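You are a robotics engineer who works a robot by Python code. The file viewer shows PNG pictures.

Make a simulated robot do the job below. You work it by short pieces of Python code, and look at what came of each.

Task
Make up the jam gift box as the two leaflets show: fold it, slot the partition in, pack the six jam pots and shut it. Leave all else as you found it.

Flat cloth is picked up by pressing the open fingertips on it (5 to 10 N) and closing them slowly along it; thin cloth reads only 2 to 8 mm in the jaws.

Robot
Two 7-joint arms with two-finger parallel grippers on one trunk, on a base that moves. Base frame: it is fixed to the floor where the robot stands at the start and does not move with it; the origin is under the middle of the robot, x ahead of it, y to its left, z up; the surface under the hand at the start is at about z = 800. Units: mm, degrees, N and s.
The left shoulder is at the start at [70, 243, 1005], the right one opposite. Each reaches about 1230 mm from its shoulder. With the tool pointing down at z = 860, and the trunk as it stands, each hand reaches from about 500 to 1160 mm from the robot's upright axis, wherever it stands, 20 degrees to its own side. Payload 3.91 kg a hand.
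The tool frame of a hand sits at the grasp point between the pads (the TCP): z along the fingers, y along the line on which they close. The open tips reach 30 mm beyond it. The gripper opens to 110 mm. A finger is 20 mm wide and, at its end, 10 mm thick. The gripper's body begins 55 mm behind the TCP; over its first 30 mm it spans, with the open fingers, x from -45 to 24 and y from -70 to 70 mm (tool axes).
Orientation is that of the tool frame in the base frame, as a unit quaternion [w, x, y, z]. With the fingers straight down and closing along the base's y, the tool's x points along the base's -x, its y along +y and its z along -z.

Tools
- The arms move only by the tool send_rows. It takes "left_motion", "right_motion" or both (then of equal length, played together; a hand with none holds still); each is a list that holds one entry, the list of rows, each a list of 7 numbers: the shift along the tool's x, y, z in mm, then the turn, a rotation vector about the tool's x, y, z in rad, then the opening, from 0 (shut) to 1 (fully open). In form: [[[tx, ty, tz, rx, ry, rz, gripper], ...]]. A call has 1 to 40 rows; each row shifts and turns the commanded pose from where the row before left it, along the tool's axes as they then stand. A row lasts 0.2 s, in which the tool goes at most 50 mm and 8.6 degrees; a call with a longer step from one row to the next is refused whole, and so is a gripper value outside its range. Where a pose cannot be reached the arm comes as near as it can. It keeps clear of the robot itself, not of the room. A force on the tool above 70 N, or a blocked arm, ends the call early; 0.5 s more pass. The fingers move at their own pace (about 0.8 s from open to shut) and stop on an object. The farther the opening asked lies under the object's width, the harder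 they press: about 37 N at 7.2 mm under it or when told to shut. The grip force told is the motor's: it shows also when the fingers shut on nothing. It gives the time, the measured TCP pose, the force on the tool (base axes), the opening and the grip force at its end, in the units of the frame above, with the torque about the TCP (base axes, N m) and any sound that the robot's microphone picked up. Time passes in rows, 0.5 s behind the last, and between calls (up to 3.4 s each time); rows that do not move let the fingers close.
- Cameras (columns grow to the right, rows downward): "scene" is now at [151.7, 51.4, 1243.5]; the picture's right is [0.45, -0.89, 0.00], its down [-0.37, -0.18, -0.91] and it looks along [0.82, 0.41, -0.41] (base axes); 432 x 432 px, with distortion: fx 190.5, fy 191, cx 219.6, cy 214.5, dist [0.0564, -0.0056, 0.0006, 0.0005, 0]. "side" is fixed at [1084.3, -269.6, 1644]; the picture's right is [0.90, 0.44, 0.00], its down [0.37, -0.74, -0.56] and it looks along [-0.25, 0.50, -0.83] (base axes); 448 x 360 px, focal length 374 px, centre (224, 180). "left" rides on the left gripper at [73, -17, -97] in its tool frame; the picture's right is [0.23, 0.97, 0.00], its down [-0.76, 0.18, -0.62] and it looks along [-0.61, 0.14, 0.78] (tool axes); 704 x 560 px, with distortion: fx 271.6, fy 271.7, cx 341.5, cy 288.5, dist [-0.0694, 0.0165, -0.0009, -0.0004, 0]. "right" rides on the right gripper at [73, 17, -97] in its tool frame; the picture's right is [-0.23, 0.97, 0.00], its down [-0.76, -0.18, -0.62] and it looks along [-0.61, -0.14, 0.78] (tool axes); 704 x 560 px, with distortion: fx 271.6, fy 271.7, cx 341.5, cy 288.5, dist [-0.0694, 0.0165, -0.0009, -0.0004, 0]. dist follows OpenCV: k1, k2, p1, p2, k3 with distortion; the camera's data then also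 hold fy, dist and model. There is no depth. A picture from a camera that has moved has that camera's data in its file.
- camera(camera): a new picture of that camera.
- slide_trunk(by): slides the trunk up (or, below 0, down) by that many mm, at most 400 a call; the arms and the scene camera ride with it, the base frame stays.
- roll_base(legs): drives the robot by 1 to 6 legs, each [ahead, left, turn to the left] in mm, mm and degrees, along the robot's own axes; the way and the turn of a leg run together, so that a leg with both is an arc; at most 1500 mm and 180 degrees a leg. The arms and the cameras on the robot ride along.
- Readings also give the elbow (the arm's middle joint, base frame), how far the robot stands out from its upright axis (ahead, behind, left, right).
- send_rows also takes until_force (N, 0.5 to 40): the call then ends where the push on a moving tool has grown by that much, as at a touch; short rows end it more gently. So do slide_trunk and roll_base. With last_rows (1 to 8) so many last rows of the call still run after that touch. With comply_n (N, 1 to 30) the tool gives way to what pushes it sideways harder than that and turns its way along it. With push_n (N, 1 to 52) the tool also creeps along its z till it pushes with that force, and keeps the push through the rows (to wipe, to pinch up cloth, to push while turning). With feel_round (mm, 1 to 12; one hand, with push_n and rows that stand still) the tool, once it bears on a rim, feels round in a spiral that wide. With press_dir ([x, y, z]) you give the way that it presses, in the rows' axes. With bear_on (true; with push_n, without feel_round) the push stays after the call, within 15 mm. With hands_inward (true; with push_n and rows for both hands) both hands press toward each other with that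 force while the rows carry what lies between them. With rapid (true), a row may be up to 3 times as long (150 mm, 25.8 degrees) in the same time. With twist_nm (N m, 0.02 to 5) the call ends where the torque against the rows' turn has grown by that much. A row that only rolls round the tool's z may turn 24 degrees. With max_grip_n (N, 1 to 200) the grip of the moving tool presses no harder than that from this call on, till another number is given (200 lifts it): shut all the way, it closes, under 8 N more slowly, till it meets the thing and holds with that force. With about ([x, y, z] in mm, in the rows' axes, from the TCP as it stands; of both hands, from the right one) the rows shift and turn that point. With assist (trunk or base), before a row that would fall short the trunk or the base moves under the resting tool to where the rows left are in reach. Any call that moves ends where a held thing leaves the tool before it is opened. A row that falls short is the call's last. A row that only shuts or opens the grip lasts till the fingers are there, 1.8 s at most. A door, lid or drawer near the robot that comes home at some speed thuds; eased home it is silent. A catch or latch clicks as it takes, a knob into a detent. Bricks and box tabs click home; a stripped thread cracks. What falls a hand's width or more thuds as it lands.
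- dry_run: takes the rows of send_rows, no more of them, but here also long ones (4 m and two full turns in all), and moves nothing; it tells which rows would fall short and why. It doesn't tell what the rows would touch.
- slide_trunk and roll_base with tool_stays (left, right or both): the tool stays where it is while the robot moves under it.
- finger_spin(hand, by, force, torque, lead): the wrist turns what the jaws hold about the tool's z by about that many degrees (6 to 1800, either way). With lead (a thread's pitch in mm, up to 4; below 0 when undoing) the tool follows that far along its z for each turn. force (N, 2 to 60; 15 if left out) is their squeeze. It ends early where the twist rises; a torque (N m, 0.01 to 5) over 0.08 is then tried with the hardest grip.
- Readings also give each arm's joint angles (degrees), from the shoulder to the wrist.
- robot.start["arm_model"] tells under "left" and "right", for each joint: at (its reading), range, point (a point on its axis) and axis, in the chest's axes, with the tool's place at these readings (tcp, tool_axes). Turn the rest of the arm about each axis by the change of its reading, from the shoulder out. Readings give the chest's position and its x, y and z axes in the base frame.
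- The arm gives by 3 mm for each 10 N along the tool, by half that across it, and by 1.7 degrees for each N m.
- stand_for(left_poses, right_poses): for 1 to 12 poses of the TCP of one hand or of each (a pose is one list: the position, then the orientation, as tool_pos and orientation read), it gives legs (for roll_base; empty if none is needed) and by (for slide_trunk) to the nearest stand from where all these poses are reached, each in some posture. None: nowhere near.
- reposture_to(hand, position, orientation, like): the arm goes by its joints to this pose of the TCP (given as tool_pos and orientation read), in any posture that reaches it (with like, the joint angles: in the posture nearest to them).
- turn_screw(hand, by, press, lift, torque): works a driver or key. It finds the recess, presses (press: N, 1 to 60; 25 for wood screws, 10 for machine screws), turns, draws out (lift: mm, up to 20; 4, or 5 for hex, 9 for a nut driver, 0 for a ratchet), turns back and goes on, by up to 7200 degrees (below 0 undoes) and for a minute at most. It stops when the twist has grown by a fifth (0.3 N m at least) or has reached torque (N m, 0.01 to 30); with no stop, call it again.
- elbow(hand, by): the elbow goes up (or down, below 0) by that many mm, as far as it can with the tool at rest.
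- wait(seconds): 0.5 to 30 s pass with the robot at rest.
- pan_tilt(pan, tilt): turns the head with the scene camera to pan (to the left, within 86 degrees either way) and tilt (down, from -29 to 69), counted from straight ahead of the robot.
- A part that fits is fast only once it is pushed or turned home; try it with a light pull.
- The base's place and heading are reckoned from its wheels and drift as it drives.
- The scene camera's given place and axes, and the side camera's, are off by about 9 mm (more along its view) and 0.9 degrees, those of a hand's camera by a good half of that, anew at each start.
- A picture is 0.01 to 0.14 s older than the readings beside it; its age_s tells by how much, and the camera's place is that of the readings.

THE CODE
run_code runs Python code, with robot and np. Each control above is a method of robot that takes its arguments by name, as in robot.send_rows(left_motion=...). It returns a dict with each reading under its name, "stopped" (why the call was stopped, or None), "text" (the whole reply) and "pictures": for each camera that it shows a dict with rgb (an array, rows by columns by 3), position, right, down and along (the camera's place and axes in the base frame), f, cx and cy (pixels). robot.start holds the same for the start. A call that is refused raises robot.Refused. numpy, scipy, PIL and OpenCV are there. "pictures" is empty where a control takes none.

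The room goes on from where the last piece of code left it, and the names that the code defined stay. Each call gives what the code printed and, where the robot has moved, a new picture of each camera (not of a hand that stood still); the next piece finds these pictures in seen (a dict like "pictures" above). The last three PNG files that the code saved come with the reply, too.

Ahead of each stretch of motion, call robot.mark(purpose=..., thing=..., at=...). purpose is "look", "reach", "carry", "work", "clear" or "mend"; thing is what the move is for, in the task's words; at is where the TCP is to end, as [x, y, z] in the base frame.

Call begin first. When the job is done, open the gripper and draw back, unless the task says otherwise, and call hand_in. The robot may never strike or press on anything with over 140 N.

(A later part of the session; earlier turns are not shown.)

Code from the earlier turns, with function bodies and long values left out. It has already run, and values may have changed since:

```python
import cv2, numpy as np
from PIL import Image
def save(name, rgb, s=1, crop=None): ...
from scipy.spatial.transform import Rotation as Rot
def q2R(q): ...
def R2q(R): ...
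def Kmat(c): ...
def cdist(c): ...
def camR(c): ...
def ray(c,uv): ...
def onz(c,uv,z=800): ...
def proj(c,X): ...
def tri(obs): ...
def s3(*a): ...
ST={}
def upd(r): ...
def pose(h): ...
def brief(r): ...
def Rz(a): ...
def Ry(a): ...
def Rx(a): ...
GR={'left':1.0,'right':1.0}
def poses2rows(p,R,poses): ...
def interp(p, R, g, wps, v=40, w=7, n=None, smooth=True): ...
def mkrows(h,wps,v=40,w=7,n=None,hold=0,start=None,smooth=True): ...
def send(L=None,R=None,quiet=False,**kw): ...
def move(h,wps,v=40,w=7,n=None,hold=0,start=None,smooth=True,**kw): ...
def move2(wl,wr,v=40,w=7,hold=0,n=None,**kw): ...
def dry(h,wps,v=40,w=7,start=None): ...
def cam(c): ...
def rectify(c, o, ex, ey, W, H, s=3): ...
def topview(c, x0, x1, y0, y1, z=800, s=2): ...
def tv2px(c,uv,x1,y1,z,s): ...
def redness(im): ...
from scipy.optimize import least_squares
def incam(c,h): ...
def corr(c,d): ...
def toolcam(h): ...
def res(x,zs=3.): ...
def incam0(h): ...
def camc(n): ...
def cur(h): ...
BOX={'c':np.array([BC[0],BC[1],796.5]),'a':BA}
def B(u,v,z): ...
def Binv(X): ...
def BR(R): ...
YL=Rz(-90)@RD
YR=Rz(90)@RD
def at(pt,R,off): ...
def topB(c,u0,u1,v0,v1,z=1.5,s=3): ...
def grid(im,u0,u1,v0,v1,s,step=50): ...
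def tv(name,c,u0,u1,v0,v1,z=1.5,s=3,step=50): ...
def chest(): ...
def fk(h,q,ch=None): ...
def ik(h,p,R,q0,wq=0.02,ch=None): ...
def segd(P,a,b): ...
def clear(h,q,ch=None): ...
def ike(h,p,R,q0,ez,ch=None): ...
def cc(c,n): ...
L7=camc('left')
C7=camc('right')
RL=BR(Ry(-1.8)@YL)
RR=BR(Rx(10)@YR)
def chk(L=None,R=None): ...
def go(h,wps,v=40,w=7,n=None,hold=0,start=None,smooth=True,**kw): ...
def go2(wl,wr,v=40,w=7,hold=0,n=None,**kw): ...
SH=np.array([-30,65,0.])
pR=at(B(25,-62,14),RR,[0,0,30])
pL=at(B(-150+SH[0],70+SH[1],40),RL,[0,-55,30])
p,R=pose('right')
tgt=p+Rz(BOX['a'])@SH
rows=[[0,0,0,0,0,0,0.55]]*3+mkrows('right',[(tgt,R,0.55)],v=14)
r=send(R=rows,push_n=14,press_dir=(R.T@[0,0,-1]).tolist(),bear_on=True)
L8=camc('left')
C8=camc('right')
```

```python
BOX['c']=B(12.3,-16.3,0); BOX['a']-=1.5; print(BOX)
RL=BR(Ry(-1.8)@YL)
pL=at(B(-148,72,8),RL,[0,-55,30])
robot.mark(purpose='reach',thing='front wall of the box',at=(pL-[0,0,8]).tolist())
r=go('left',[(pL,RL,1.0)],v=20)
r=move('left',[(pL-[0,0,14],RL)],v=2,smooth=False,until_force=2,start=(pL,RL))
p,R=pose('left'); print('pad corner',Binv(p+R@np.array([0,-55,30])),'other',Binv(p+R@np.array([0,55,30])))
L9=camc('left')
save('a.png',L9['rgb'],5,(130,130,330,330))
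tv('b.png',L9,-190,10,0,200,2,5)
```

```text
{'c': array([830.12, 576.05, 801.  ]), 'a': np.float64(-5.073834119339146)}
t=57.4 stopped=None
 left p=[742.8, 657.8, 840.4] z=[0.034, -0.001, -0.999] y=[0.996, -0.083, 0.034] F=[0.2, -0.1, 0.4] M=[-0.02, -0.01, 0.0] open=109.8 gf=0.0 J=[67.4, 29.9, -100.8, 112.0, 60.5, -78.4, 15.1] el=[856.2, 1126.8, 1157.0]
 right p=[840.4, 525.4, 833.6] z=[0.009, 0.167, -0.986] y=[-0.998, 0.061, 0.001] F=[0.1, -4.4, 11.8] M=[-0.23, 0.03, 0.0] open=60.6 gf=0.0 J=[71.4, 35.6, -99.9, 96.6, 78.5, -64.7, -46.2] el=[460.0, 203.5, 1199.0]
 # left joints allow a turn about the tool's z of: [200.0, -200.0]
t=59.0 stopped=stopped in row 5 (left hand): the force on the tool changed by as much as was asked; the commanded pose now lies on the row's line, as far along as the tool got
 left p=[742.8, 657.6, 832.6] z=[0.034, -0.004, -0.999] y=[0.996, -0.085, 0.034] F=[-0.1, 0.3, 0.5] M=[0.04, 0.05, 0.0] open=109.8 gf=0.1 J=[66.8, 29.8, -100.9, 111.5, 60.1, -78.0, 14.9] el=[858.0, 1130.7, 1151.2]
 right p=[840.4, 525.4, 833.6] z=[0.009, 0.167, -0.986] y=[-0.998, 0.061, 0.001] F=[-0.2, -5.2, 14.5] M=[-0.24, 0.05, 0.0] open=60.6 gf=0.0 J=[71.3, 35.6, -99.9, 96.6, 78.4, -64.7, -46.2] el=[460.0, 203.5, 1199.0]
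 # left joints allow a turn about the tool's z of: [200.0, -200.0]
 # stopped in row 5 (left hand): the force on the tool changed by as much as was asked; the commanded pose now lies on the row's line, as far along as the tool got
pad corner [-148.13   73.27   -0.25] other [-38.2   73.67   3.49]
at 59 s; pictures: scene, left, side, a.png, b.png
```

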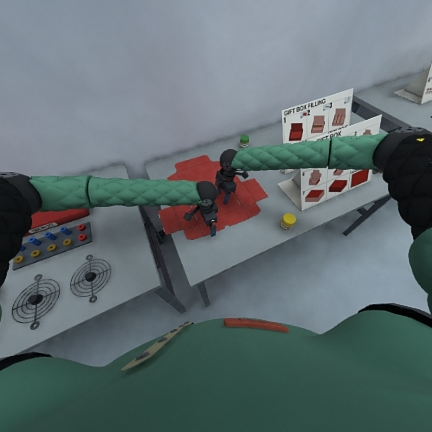

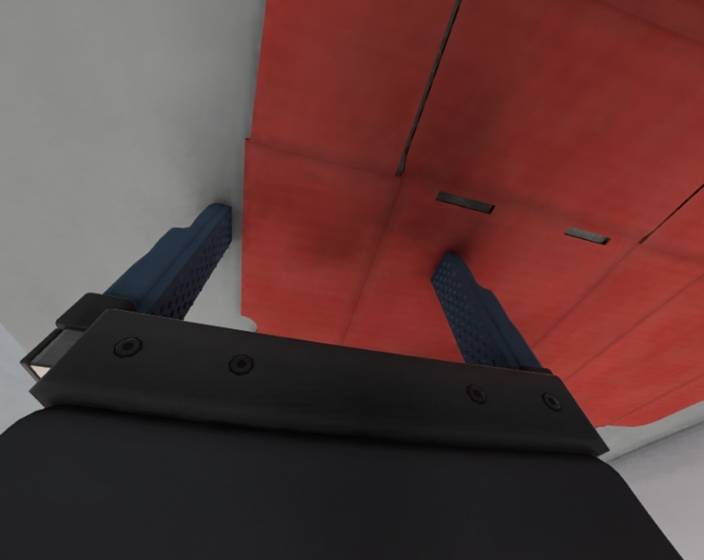

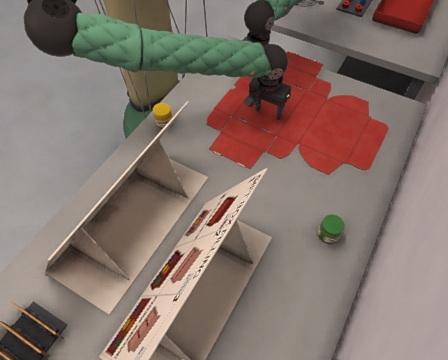

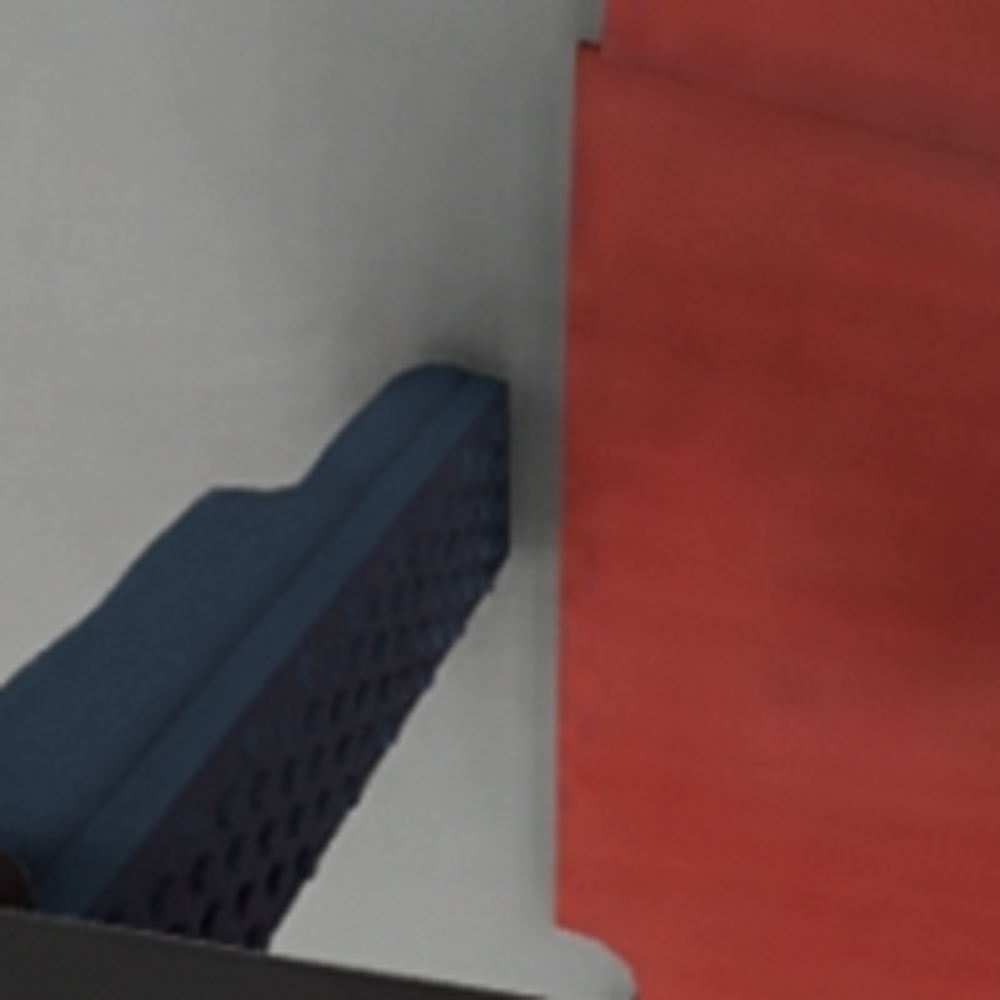

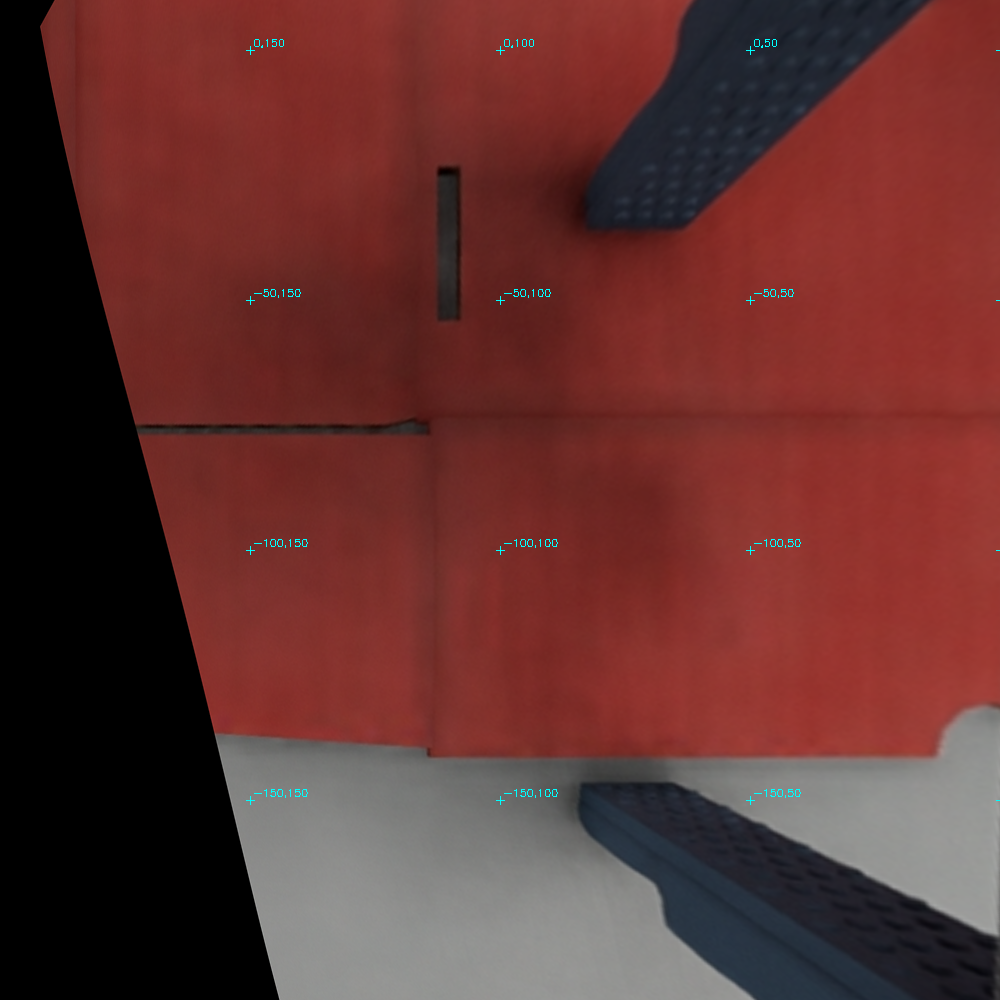

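```python
p,R=pose('right')
robot.mark(purpose='work',thing='front wall of the box',at=at(B(-137,72,24),RL,[0,-55,30]).tolist())
r=send(R=[[0,0,0,0,0,0,0.55]]*4,push_n=28,press_dir=(R.T@[0,0,-1]).tolist(),bear_on=True,quiet=True); print(r['right_ft_force'])
p,R=pose('left'); U=Rz(BOX['a'])@[1,0,0]; V=Rz(BOX['a'])@[0,1,0]; Z=np.array([0,0,1.])
r=move('left',[(p+10*U,R)],v=1.5,smooth=False,until_force=3)
p,R=pose('left'); print('pad corner',Binv(p+R@np.array([0,-55,30])))
L9=camc('left'); save('a.png',L9['rgb'],5,(130,130,330,330))
```

```text
[-3.0, -4.3, 29.3]
t=61.7 stopped=stopped in row 6 (left hand): the force on the tool changed by as much as was asked; the commanded pose now lies on the row's line, as far along as the tool got
 left p=[747.9, 657.0, 832.4] z=[0.031, -0.001, -1.0] y=[0.996, -0.089, 0.031] F=[-0.5, 0.4, -0.1] M=[0.06, 0.0, 0.02] open=109.8 gf=0.1 J=[66.9, 29.8, -100.7, 110.8, 60.5, -77.8, 13.8] el=[856.8, 1129.3, 1154.2]
 right p=[840.5, 525.5, 833.4] z=[0.009, 0.168, -0.986] y=[-0.998, 0.062, 0.001] F=[-3.7, -4.0, 28.9] M=[-0.23, 0.13, -0.08] open=60.6 gf=0.1 J=[71.2, 35.5, -99.8, 96.3, 78.5, -64.7, -46.4] el=[463.9, 203.3, 1194.3]
 # left joints allow a turn about the tool's z of: [200.0, -200.0]
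 # stopped in row 6 (left hand): the force on the tool changed by as much as was asked; the commanded pose now lies on the row's line, as far along as the tool got
pad corner [-143.1    73.43   -0.29]
at 62 s; pictures: scene, left, side, a.png
```

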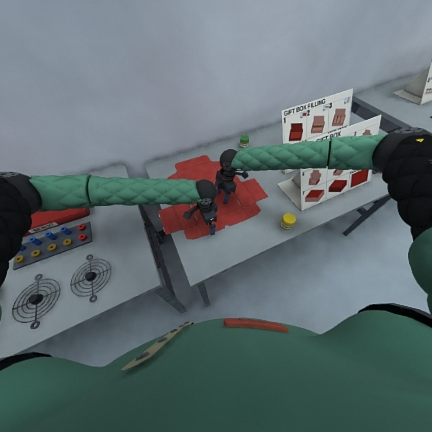

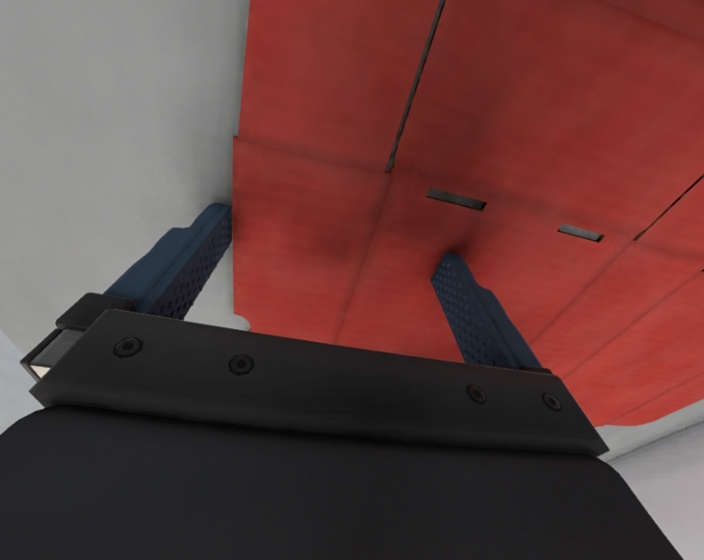

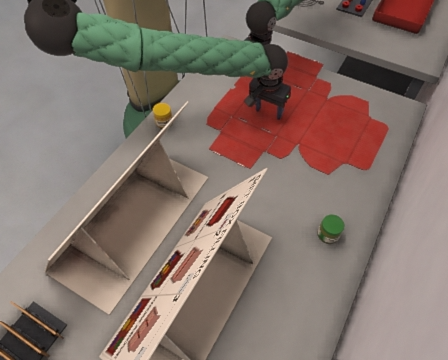

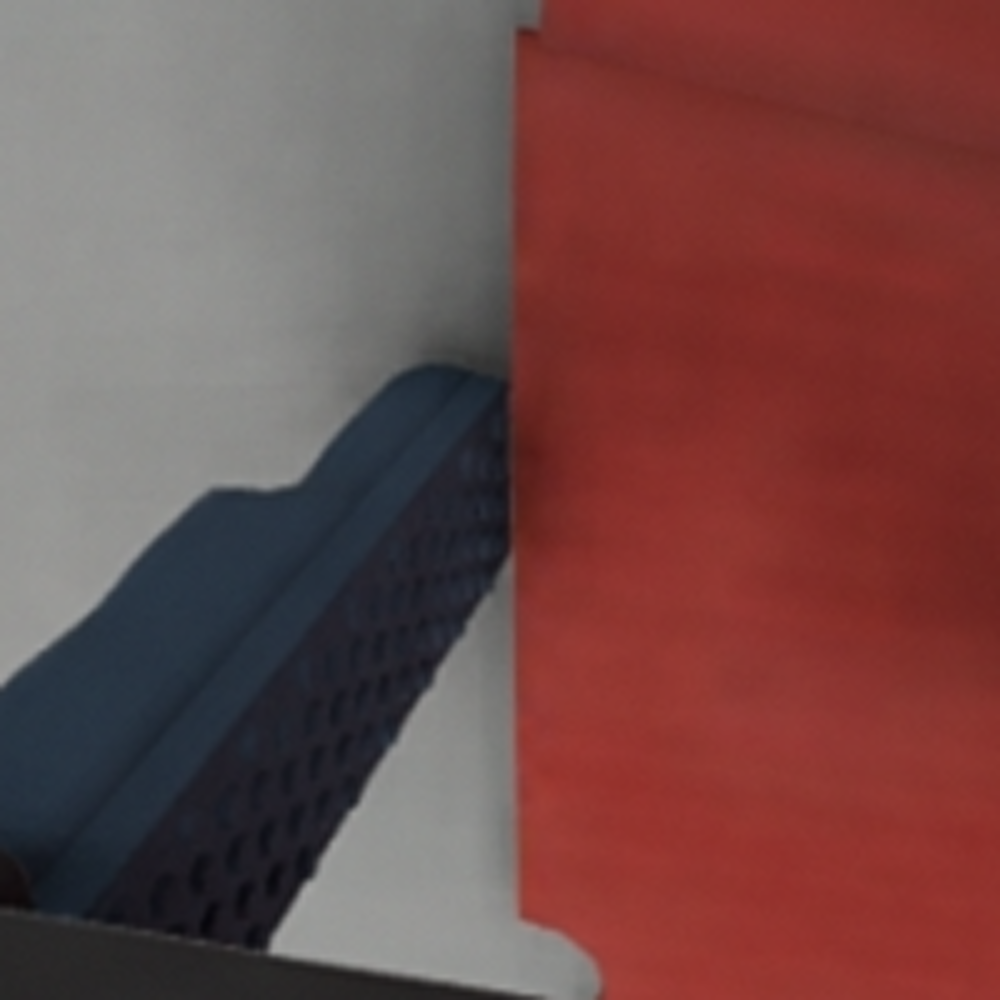

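```python
p,R=pose('left'); p0=p.copy()
ths=[0,0,0,0,0,0,1,2.5,4.5,7,10,13,16,19,22,25,28,31,34]
ps=[(p0+U*68*(1-np.cos(np.radians(t)))+Z*68*np.sin(np.radians(t)),R,1.0) for t in ths]
r=send(L=poses2rows(p,R,ps),push_n=6,press_dir=(R.T@U).tolist())
p,R=pose('left'); print('pad corner',Binv(p+R@np.array([0,-55,30])))
```

```text
t=66.0 stopped=None
 left p=[778.4, 654.4, 870.5] z=[0.031, -0.001, -1.0] y=[0.996, -0.089, 0.031] F=[0.5, 0.6, 0.0] M=[-0.02, -0.01, 0.0] open=109.8 gf=0.1 J=[69.4, 30.9, -98.4, 110.5, 64.2, -79.4, 11.1] el=[862.3, 1136.6, 1174.4]
 right p=[840.9, 525.7, 833.4] z=[0.011, 0.166, -0.986] y=[-0.998, 0.067, -0.0] F=[-1.3, -3.0, 28.0] M=[-0.22, 0.11, -0.15] open=60.6 gf=0.1 J=[71.2, 35.5, -99.7, 96.3, 78.5, -64.7, -46.1] el=[463.9, 203.3, 1194.3]
 # left joints allow a turn about the tool's z of: [190.0, -190.0]
pad corner [-112.49   73.54   37.81]
at 66 s; pictures: scene, left, side
```

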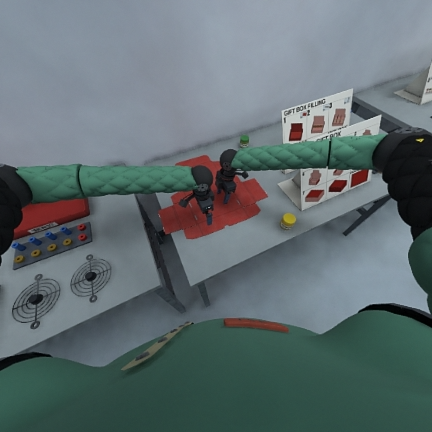

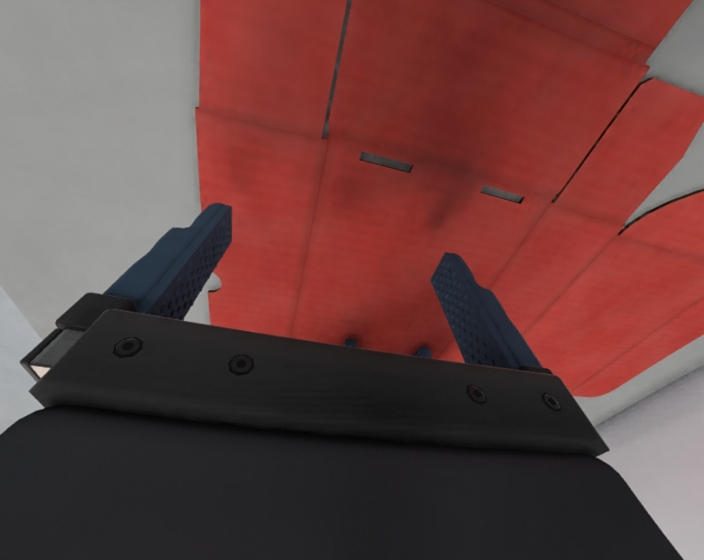

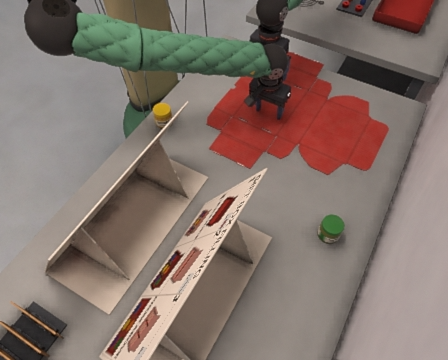

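```python
L10=camc('left'); C10=camc('right')
tv('a.png',L10,-190,90,-60,200,2,4); tv('b.png',C10,-160,160,-160,100,2,3.5)
save('c.png',C10['rgb'],5,(500,180,700,400))
```

```text
at 66 s; pictures: a.png, b.png, c.png
```

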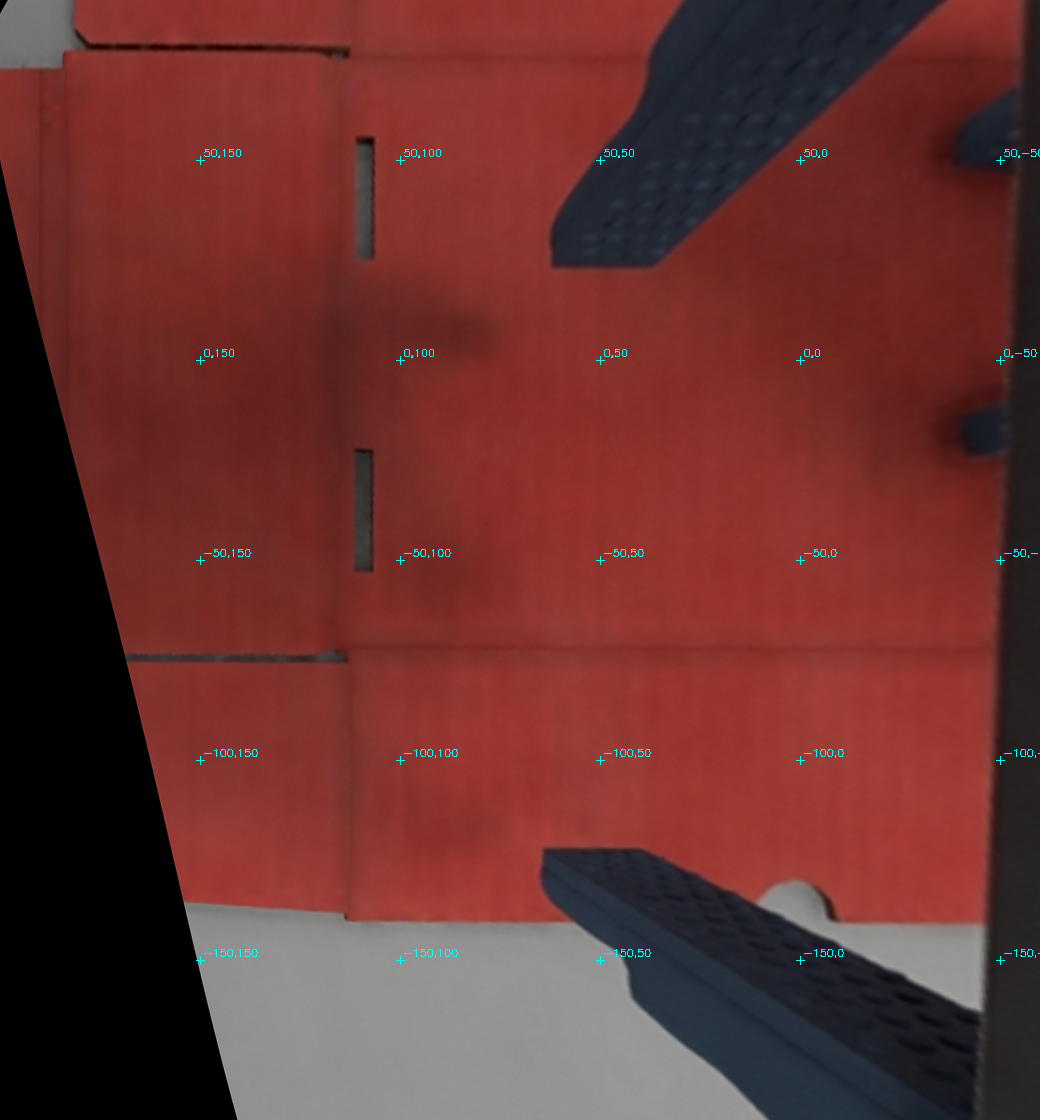

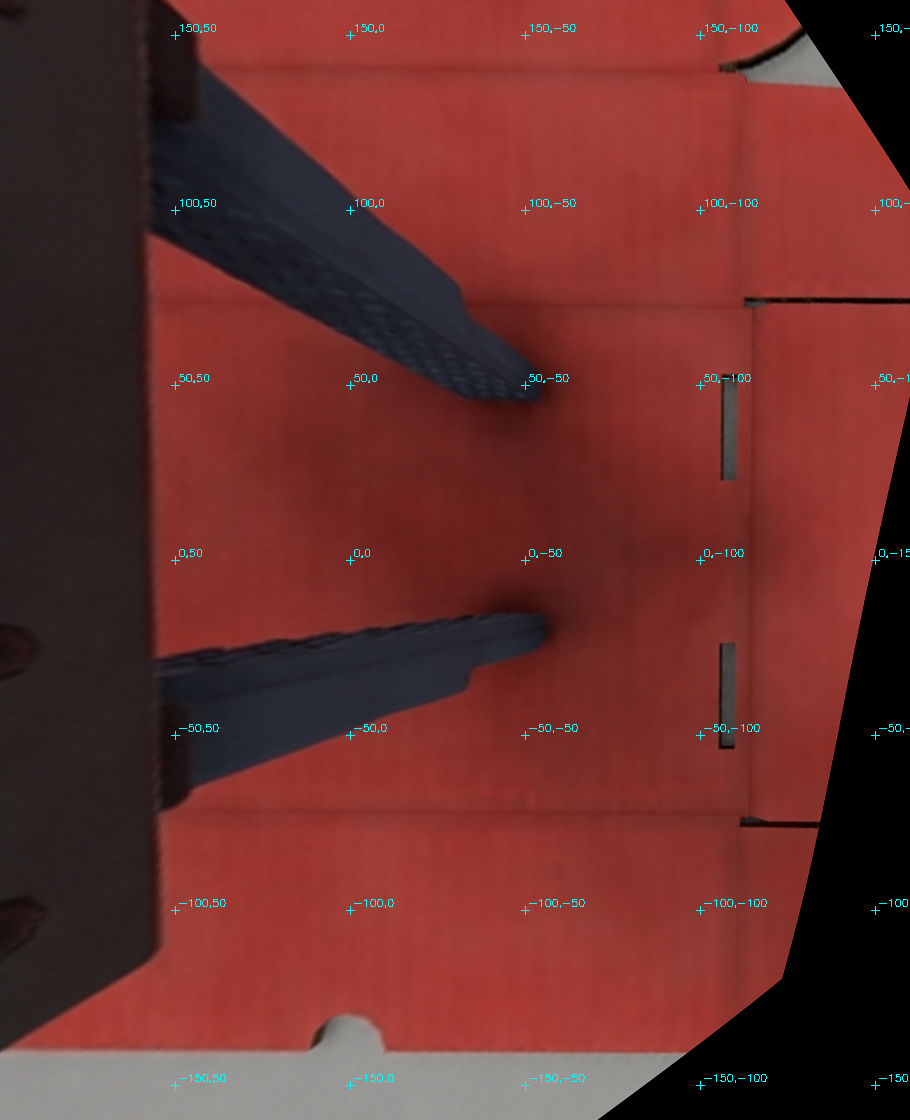

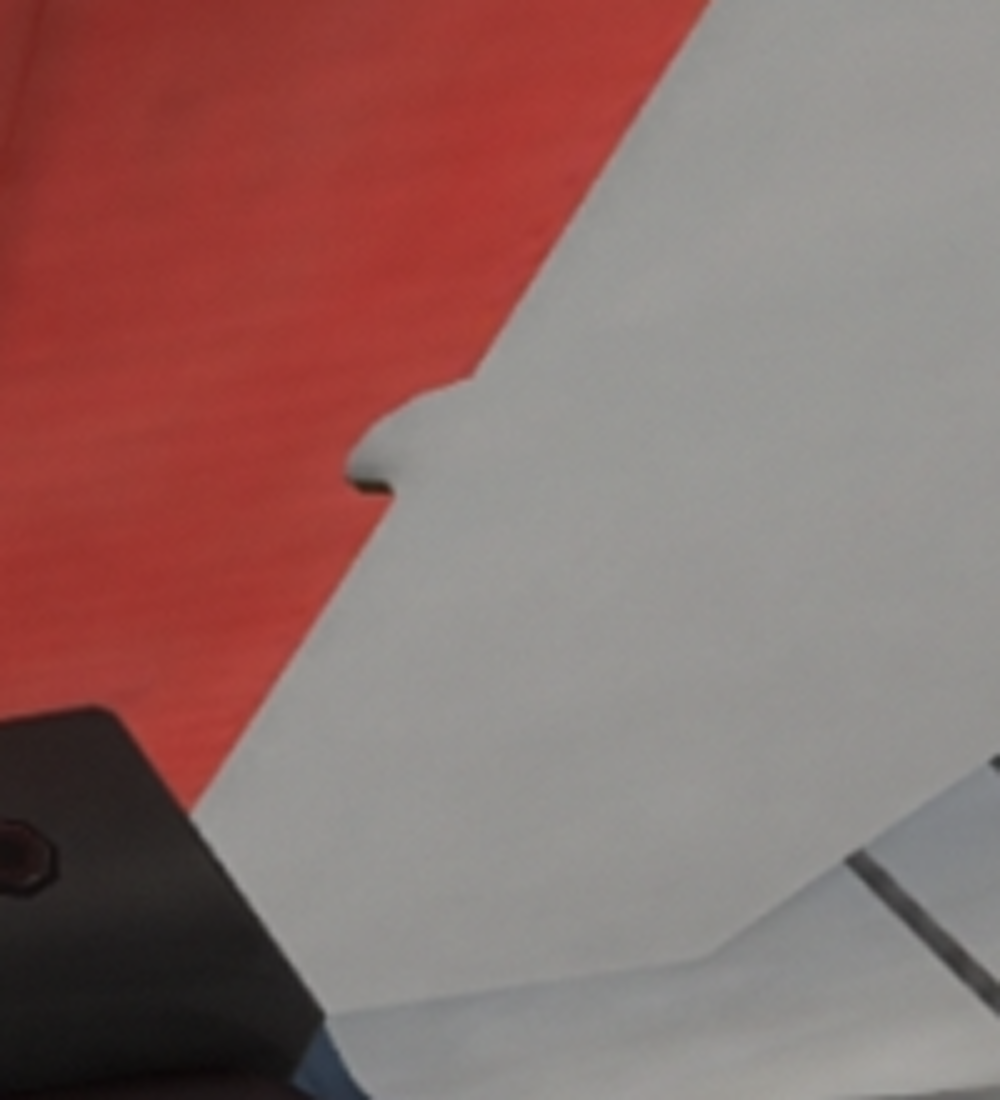

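```python
BOX['c']=B(1,0,0); BOX['a']-=0.2
RL=BR(Ry(-1.5)@YL)
def padc(h='left',s=-1):
    p,R=pose(h); return Binv(p+R@np.array([0,s*ST[h+'_opening']/2,30]))
robot.mark(purpose='mend',thing='front wall of the box',at=at(B(-143,65,0),RL,[0,-55,30]).tolist())
pL=at(B(-145.5,65,3),RL,[0,-55,30])
r=go('left',[(at(B(-146,67,25),RL,[0,-55,30]),RL),(pL,RL,1.0)],v=20,quiet=True)
r=move('left',[(pL-[0,0,8],RL)],v=1.5,smooth=False,until_force=2,start=(pL,RL),quiet=True); print(r['stopped'],padc())
p,R=pose('left')
r=move('left',[(p+7*U,R)],v=1.5,smooth=False,until_force=3,quiet=True); print(r['stopped'],padc())
p,R=pose('left'); p0=p.copy()
robot.mark(purpose='work',thing='front wall of the box',at=(p0+10*Z).tolist())
r=send(L=[[0,0,0,0,0,0,1.0]]*4,push_n=8,press_dir=(R.T@U).tolist(),bear_on=True); print(padc())
ths=[2,5,8.5,8.5,8.5]
ps=[(p0+U*68*(1-np.cos(np.radians(t)))+Z*68*np.sin(np.radians(t)),R,1.0) for t in ths]
r=send(L=poses2rows(p,R,ps),push_n=8,press_dir=(R.T@U).tolist(),bear_on=True); print(padc())
L9=camc('left'); save('a.png',L9['rgb'],5,(130,130,330,330))
```

```text
stopped in row 5 (left hand): the force on the tool changed by as much as was asked; the commanded pose now lies on the row's line, as far along as the tool got [-144.36   64.28   -0.09]
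stopped in row 3 (left hand): the force on the tool changed by as much as was asked; the commanded pose now lies on the row's line, as far along as the tool got [-142.93   64.01    0.21]
t=71.1 stopped=None
 left p=[750.7, 648.7, 830.7] z=[0.022, -0.004, -1.0] y=[0.995, -0.093, 0.023] F=[-4.3, 1.7, 0.0] M=[0.07, 0.13, -0.07] open=109.8 gf=0.4 J=[66.1, 29.1, -99.5, 109.7, 61.0, -78.3, 12.8] el=[854.6, 1126.5, 1148.4]
 right p=[840.8, 524.5, 833.0] z=[0.014, 0.166, -0.986] y=[-0.998, 0.068, -0.003] F=[0.9, -5.7, 28.3] M=[-0.29, 0.12, -0.23] open=60.6 gf=0.0 J=[71.2, 35.4, -99.7, 96.2, 78.5, -64.7, -46.1] el=[463.9, 203.3, 1194.3]
 # left_mean force: [-5.42, 0.9, -0.16]
 # right_mean force: [0.28, -3.63, 28.2]
 # left joints allow a turn about the tool's z of: [200.0, -200.0]
[-140.96   65.06   -1.54]
t=72.3 stopped=None
 left p=[749.9, 648.2, 842.9] z=[0.021, -0.002, -1.0] y=[0.995, -0.095, 0.021] F=[-6.4, 2.5, -2.6] M=[0.08, 0.11, -0.08] open=109.8 gf=0.3 J=[66.7, 29.3, -99.1, 110.3, 61.5, -79.0, 12.7] el=[855.4, 1124.1, 1149.3]
 right p=[840.9, 524.5, 833.0] z=[0.014, 0.166, -0.986] y=[-0.998, 0.068, -0.003] F=[0.6, -4.8, 27.7] M=[-0.27, 0.1, -0.24] open=60.6 gf=0.1 J=[71.2, 35.4, -99.7, 96.2, 78.4, -64.7, -46.0] el=[463.9, 203.3, 1194.3]
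 # left_mean force: [-7.63, 3.03, -1.85]
 # right_mean force: [0.46, -4.43, 27.94]
 # left joints allow a turn about the tool's z of: [200.0, -200.0]
[-141.76   64.6    10.74]
at 72 s; pictures: scene, left, side, a.png
```

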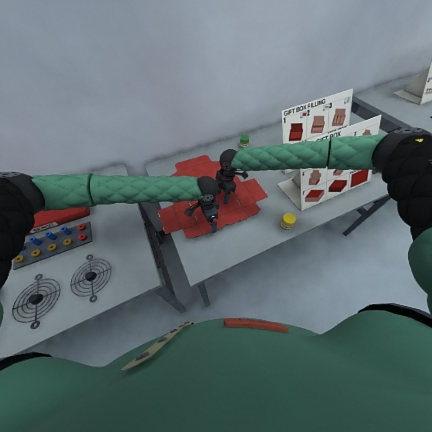

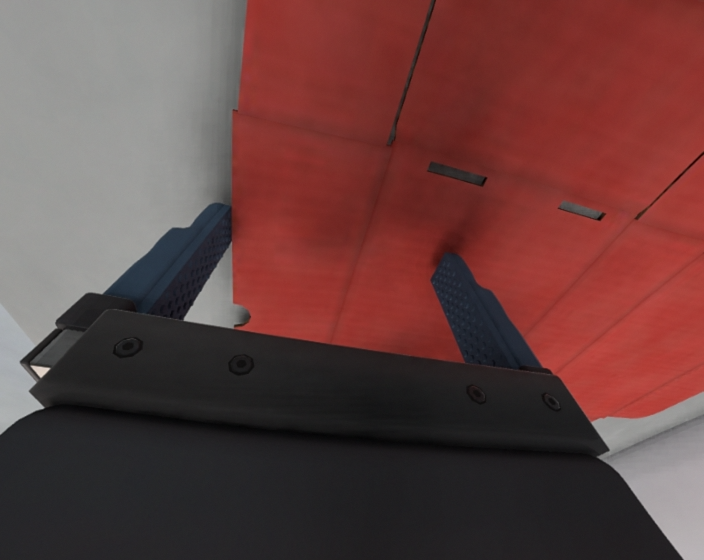

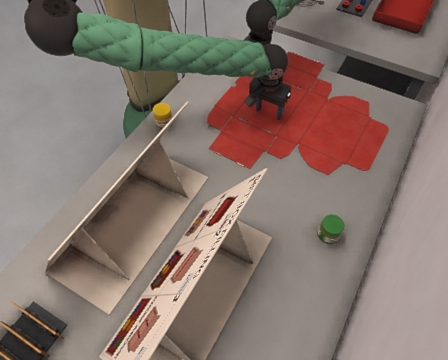

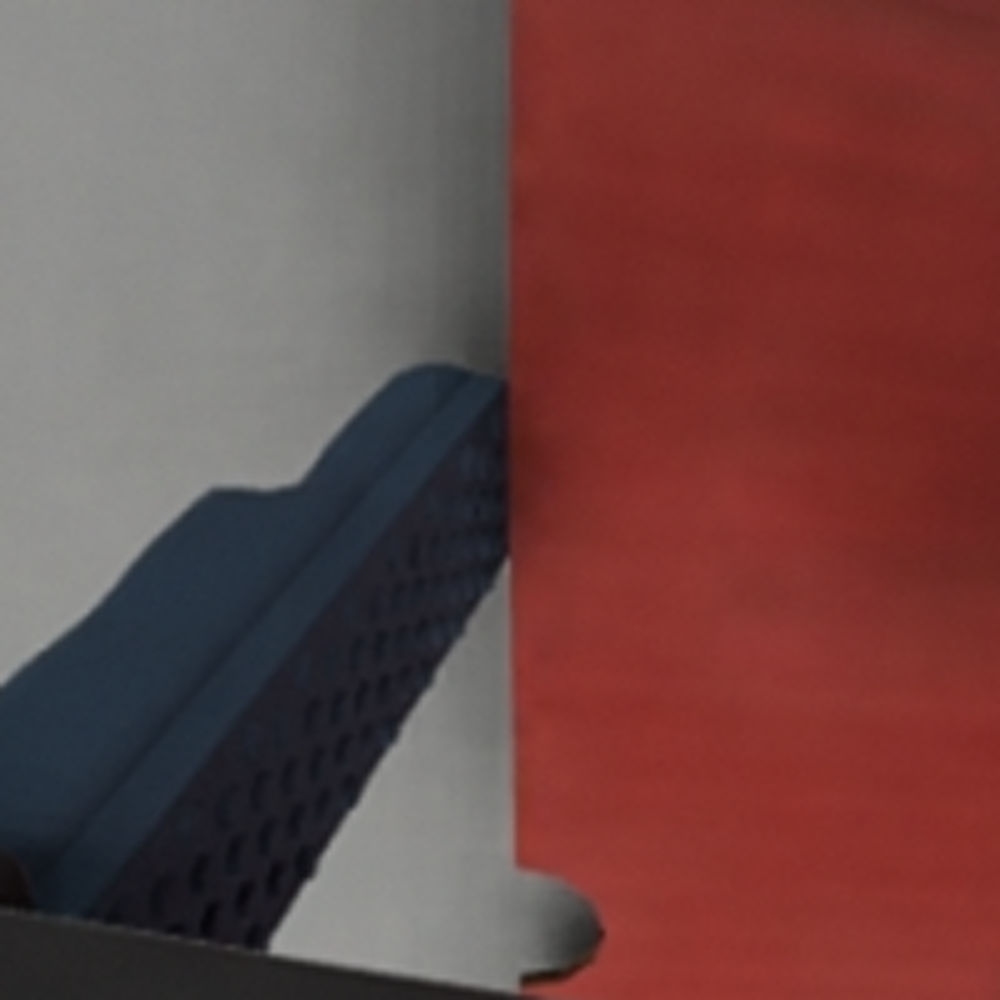

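```python
p,R=pose('right')
r=send(R=[[0,0,0,0,0,0,0.55]]*3,push_n=45,press_dir=(R.T@[0,0,-1]).tolist(),bear_on=True,quiet=True); print(r['right_ft_force'],r['left_ft_force'])
p,R=pose('left')
def arcrows(R,t0,ths,L,dirv,g=1.0):
    P=lambda t: dirv*L*(1-np.cos(np.radians(t)))+Z*L*np.sin(np.radians(t))
    return poses2rows(P(t0),R,[(P(t),R,g) for t in ths])
robot.mark(purpose='work',thing='front wall of the box',at=at(B(-135,65,30),RL,[0,-55,30]).tolist())
r=send(L=arcrows(R,8.5,[8.5,8.5,8.5,11,15,19,23,26,26,26],68,U),push_n=14,press_dir=(R.T@U).tolist(),bear_on=True); print(padc())
L9=camc('left'); save('a.png',L9['rgb'],5,(130,130,330,330))
```

```text
[-3.3, -5.3, 45.3] [-7.4, 2.2, -0.5]
t=75.5 stopped=None
 left p=[757.0, 648.4, 861.5] z=[0.018, 0.001, -1.0] y=[0.995, -0.099, 0.018] F=[-11.3, 3.5, -0.2] M=[0.13, 0.33, -0.18] open=109.8 gf=0.4 J=[67.8, 29.7, -98.0, 110.6, 63.5, -79.9, 11.6] el=[858.1, 1125.3, 1160.9]
 right p=[843.2, 524.7, 833.3] z=[0.012, 0.163, -0.987] y=[-0.997, 0.074, 0.0] F=[-1.8, -4.7, 43.7] M=[-0.33, 0.23, -0.45] open=60.6 gf=0.0 J=[71.0, 35.2, -99.6, 95.7, 78.5, -64.8, -45.9] el=[463.0, 209.2, 1195.6]
 # left_mean force: [-9.74, 3.48, -0.81]
 # right_mean force: [-2.52, -4.29, 44.15]
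 # left joints allow a turn about the tool's z of: [190.0, -190.0]
[-134.8    65.77   29.5 ]
at 76 s; pictures: scene, left, side, a.png
```

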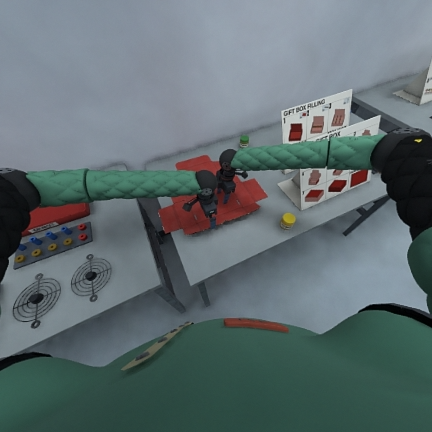

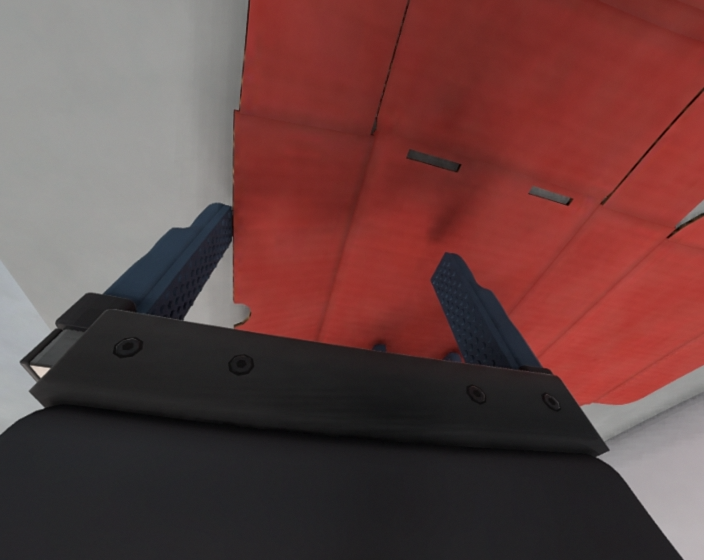

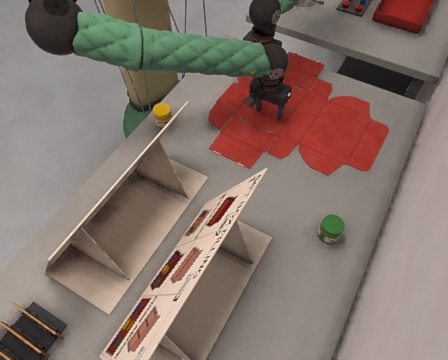

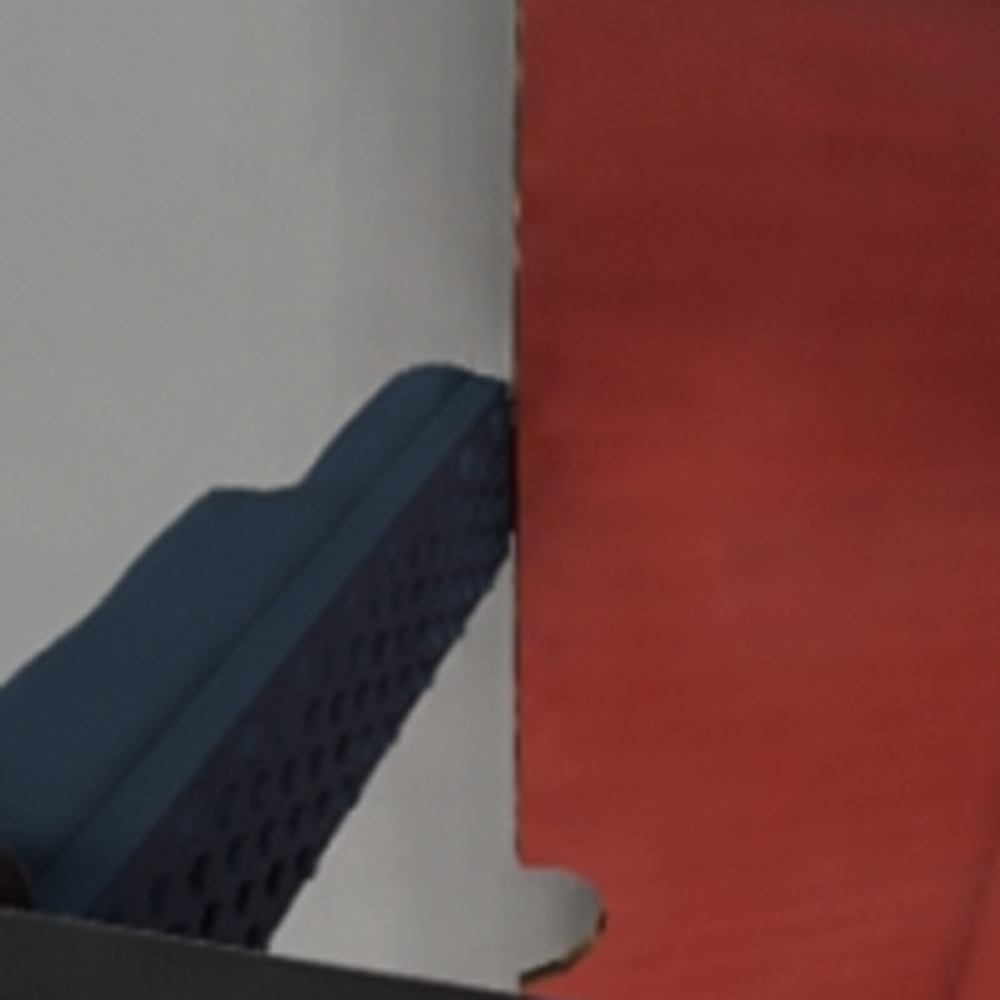

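```python
p,R=pose('left')
robot.mark(purpose='work',thing='front wall of the box',at=at(B(-105,65,50),RL,[0,-55,30]).tolist())
rows=arcrows(R,26,[29,33,37,41,45,48],68,U)
d=R.T@U*4; rows+=[[d[0],d[1],d[2],0,0,0,1.0]]*2
r=send(L=rows,push_n=12,press_dir=(R.T@U).tolist()); print(padc())
L9=camc('left'); save('a.png',L9['rgb'],5,(130,130,330,330))
```

```text
t=77.6 stopped=None
 left p=[800.2, 644.5, 883.0] z=[0.028, -0.004, -1.0] y=[0.996, -0.09, 0.028] F=[0.0, 0.2, 0.5] M=[-0.01, -0.01, -0.01] open=109.8 gf=0.1 J=[69.5, 30.6, -96.2, 108.2, 65.7, -80.2, 8.1] el=[864.3, 1131.5, 1176.1]
 right p=[843.3, 524.8, 833.3] z=[0.012, 0.163, -0.987] y=[-0.997, 0.074, 0.0] F=[-2.4, -4.5, 43.7] M=[-0.34, 0.24, -0.37] open=60.6 gf=0.0 J=[71.1, 35.3, -99.6, 95.9, 78.4, -64.8, -45.8] el=[464.4, 205.1, 1192.3]
 # left joints allow a turn about the tool's z of: [180.0, -190.0]
[-91.11  65.28  50.45]
at 78 s; pictures: scene, left, side, a.png
```

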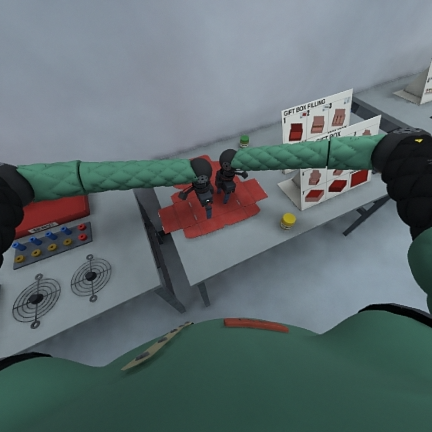

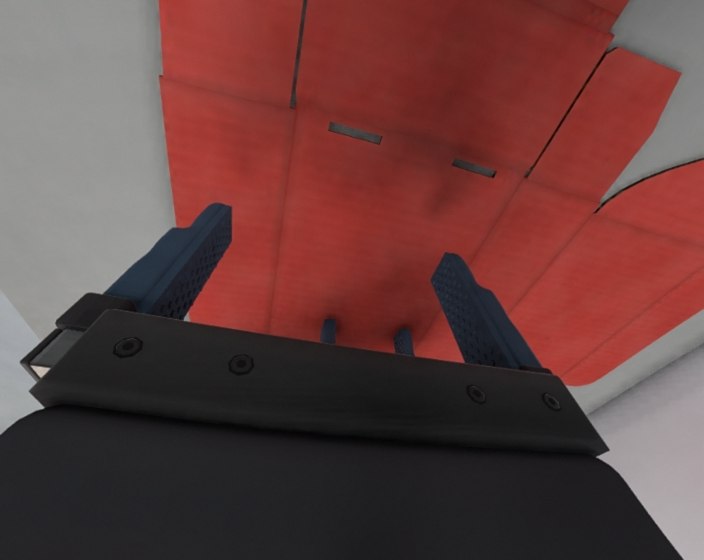

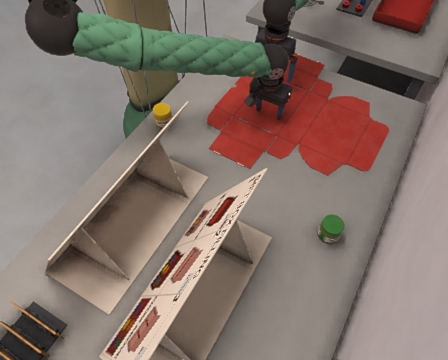

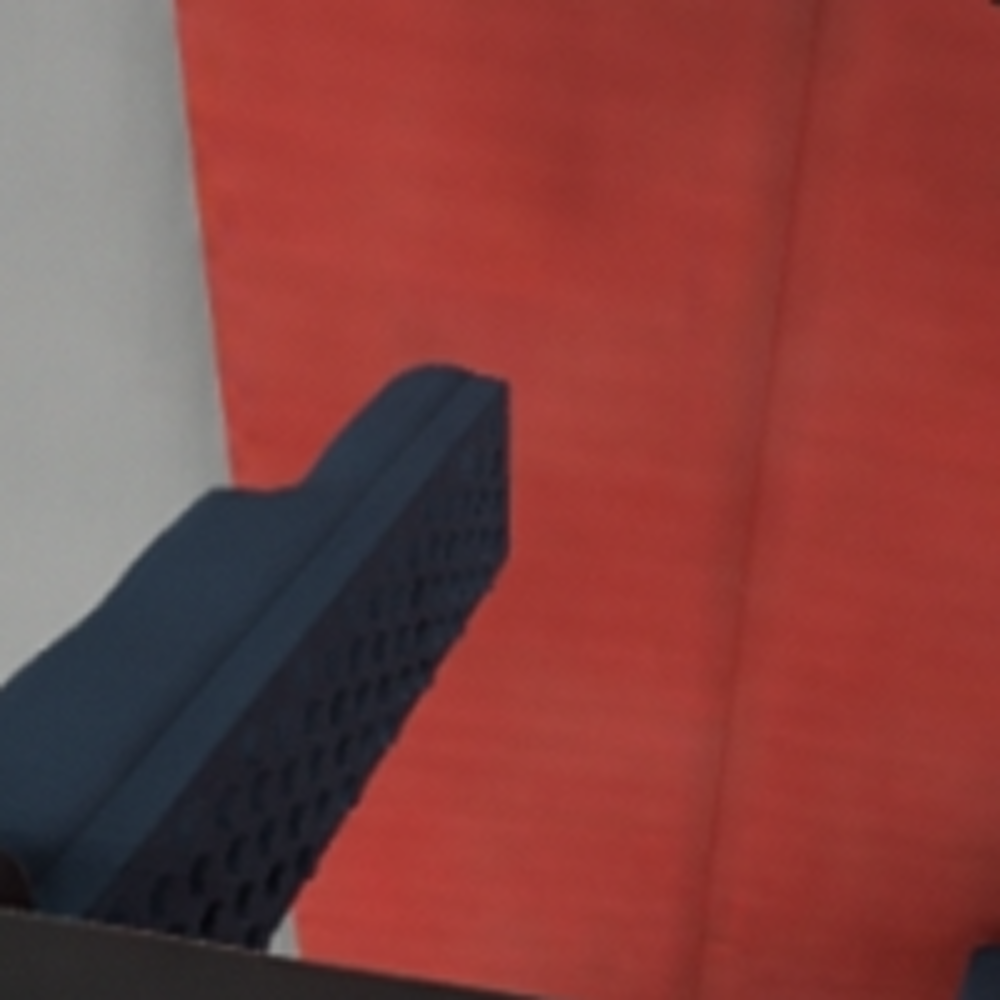

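```python
# hinged model; flat coordinates (u,v); z=0 is the table, hinge lines at mid-thickness
def mir(pts,su=1,sv=1): return [(su*u,sv*v) for u,v in pts]
PAN={}
def addp(n,par,poly,h0=None,h1=None): PAN[n]=dict(par=par,poly=np.array(poly,float),h=None if h0 is None else (np.array(h0,float),np.array(h1,float)))
addp('base',None,[(74,116),(-74,116),(-74,-116),(74,-116)])
addp('front','base',[(-74,113),(-142,113),(-142,12),(-132,0),(-142,-12),(-142,-113),(-74,-113)],(-74,0),(-74,1))
addp('back','base',[(74,113),(143,113),(145,104),(145,-104),(143,-113),(74,-113)],(74,0),(74,-1))
addp('lid','back',[(145,104),(290,104),(290,-104),(145,-104)],(145,0),(145,-1))
addp('tuck','lid',[(290,99.5),(336,99.5),(348,95),(354,82),(354,-82),(348,-95),(336,-99.5),(290,-99.5)],(290,0),(290,-1))
for s,t in((1,'L'),(-1,'R')):
    addp('fe'+t,'front',mir([(-77,113),(-77,180),(-80,183),(-125.5,183),(-137.5,159),(-140.5,113)],1,s),(0,113*s),(s,113*s))
    addp('be'+t,'back',mir([(77,113),(77,180),(80,183),(126.5,183),(138.5,159),(141.5,113)],1,s),(0,113*s),(s,113*s))
    addp('out'+t,'base',mir([(75,116),(75,185),(-75,185),(-75,116)],1,s),(0,116*s),(s,116*s))
    addp('top'+t,'out'+t,mir([(71,185),(71,191),(-71,191),(-71,185)],1,s),(0,185*s),(s,185*s))
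    addp('in'+t,'top'+t,mir([(71,191),(69,259),(52,259),(52,262.5),(27,262.5),(27,259),(-27,259),(-27,262.5),(-52,262.5),(-52,259),(-69,259),(-71,191)],1,s),(0,191*s),(s,191*s))
    addp('dust'+t,'lid',mir([(147,104),(148,112),(157,128),(180,149),(207,165),(265,165),(284,104)],1,s),(0,104*s),(s,104*s))
ANG={n:0. for n in PAN if n!='base'}
def panT(n,ang):
    P=PAN[n]
    if P['par'] is None: return np.eye(3),np.zeros(3)
    Rp,tp=panT(P['par'],ang); a=np.r_[P['h'][0],1.]; d=np.r_[P['h'][1]-P['h'][0],0]; d/=np.linalg.norm(d)
    Ri=Rot.from_rotvec(d*np.radians(ang[n])).as_matrix(); return Rp@Ri,Rp@(a-Ri@a)+tp
def pp(n,uv,ang=None,z=1.):
    R,t=panT(n,ANG if ang is None else ang); uv=np.array(uv,float).reshape(-1,2); return np.c_[uv,np.full(len(uv),z)]@R.T+t
def W(X): return BOX['c']+np.array(X)@Rz(BOX['a']).T
def overlay(name,c,ang=None,s=2,crop=None,only=None,extra=None):
    im=cv2.resize(c['rgb'],None,fx=s,fy=s,interpolation=cv2.INTER_CUBIC)
    polys=[(n,W(pp(n,PAN[n]['poly'],ang))) for n in PAN if only is None or n in only]
    for sv in(1,-1):
        for su in(1,-1): polys.append(('slot',W([[su*24,sv*106.3,2],[su*55,sv*106.3,2],[su*55,sv*111,2],[su*24,sv*111,2]])))
    if extra: polys+=[('x',np.array(e)) for e in extra]
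    for n,X in polys:
        Y=np.vstack([np.linspace(X[i],X[(i+1)%len(X)],12) for i in range(len(X))])
        Yc=(Y-c['position'])@camR(c); ok=(Yc[:,2]>10)&(np.linalg.norm(Yc[:,:2],axis=1)<1.9*Yc[:,2])
        uv=(proj(c,Y)+0.5)*s-0.5
        for i in range(len(uv)-1):
            if ok[i] and ok[i+1]: cv2.line(im,tuple(int(x*8) for x in uv[i]),tuple(int(x*8) for x in uv[i+1]),(0,255,255) if n!='x' else (255,255,0),1,cv2.LINE_AA,3)
    if crop is not None: im=im[int(crop[1]*s):int(crop[3]*s),int(crop[0]*s):int(crop[2]*s)]
    Image.fromarray(im).save(name)
def fitang(c,n,flat,uv,names=None,x0=None):
    names=names or [n]
    def f(x):
        a=dict(ANG); a.update(dict(zip(names,x))); return (proj(c,W(pp(n,flat,a)))-np.array(uv).reshape(-1,2)).ravel()
    s=least_squares(f,x0 if x0 is not None else [ANG[k] for k in names]); return s.x,np.round(s.fun,1)
L11=camc('left'); C11=camc('right')
overlay('a.png',L11,crop=(100,0,704,420),s=2.5); overlay('b.png',C11,crop=(0,0,704,420))
print(fitang(L11,'front',(-142,113),(160,76)))
```

```text
(array([-1.94]), array([0. , 1.6]))
at 78 s; pictures: a.png, b.png
```

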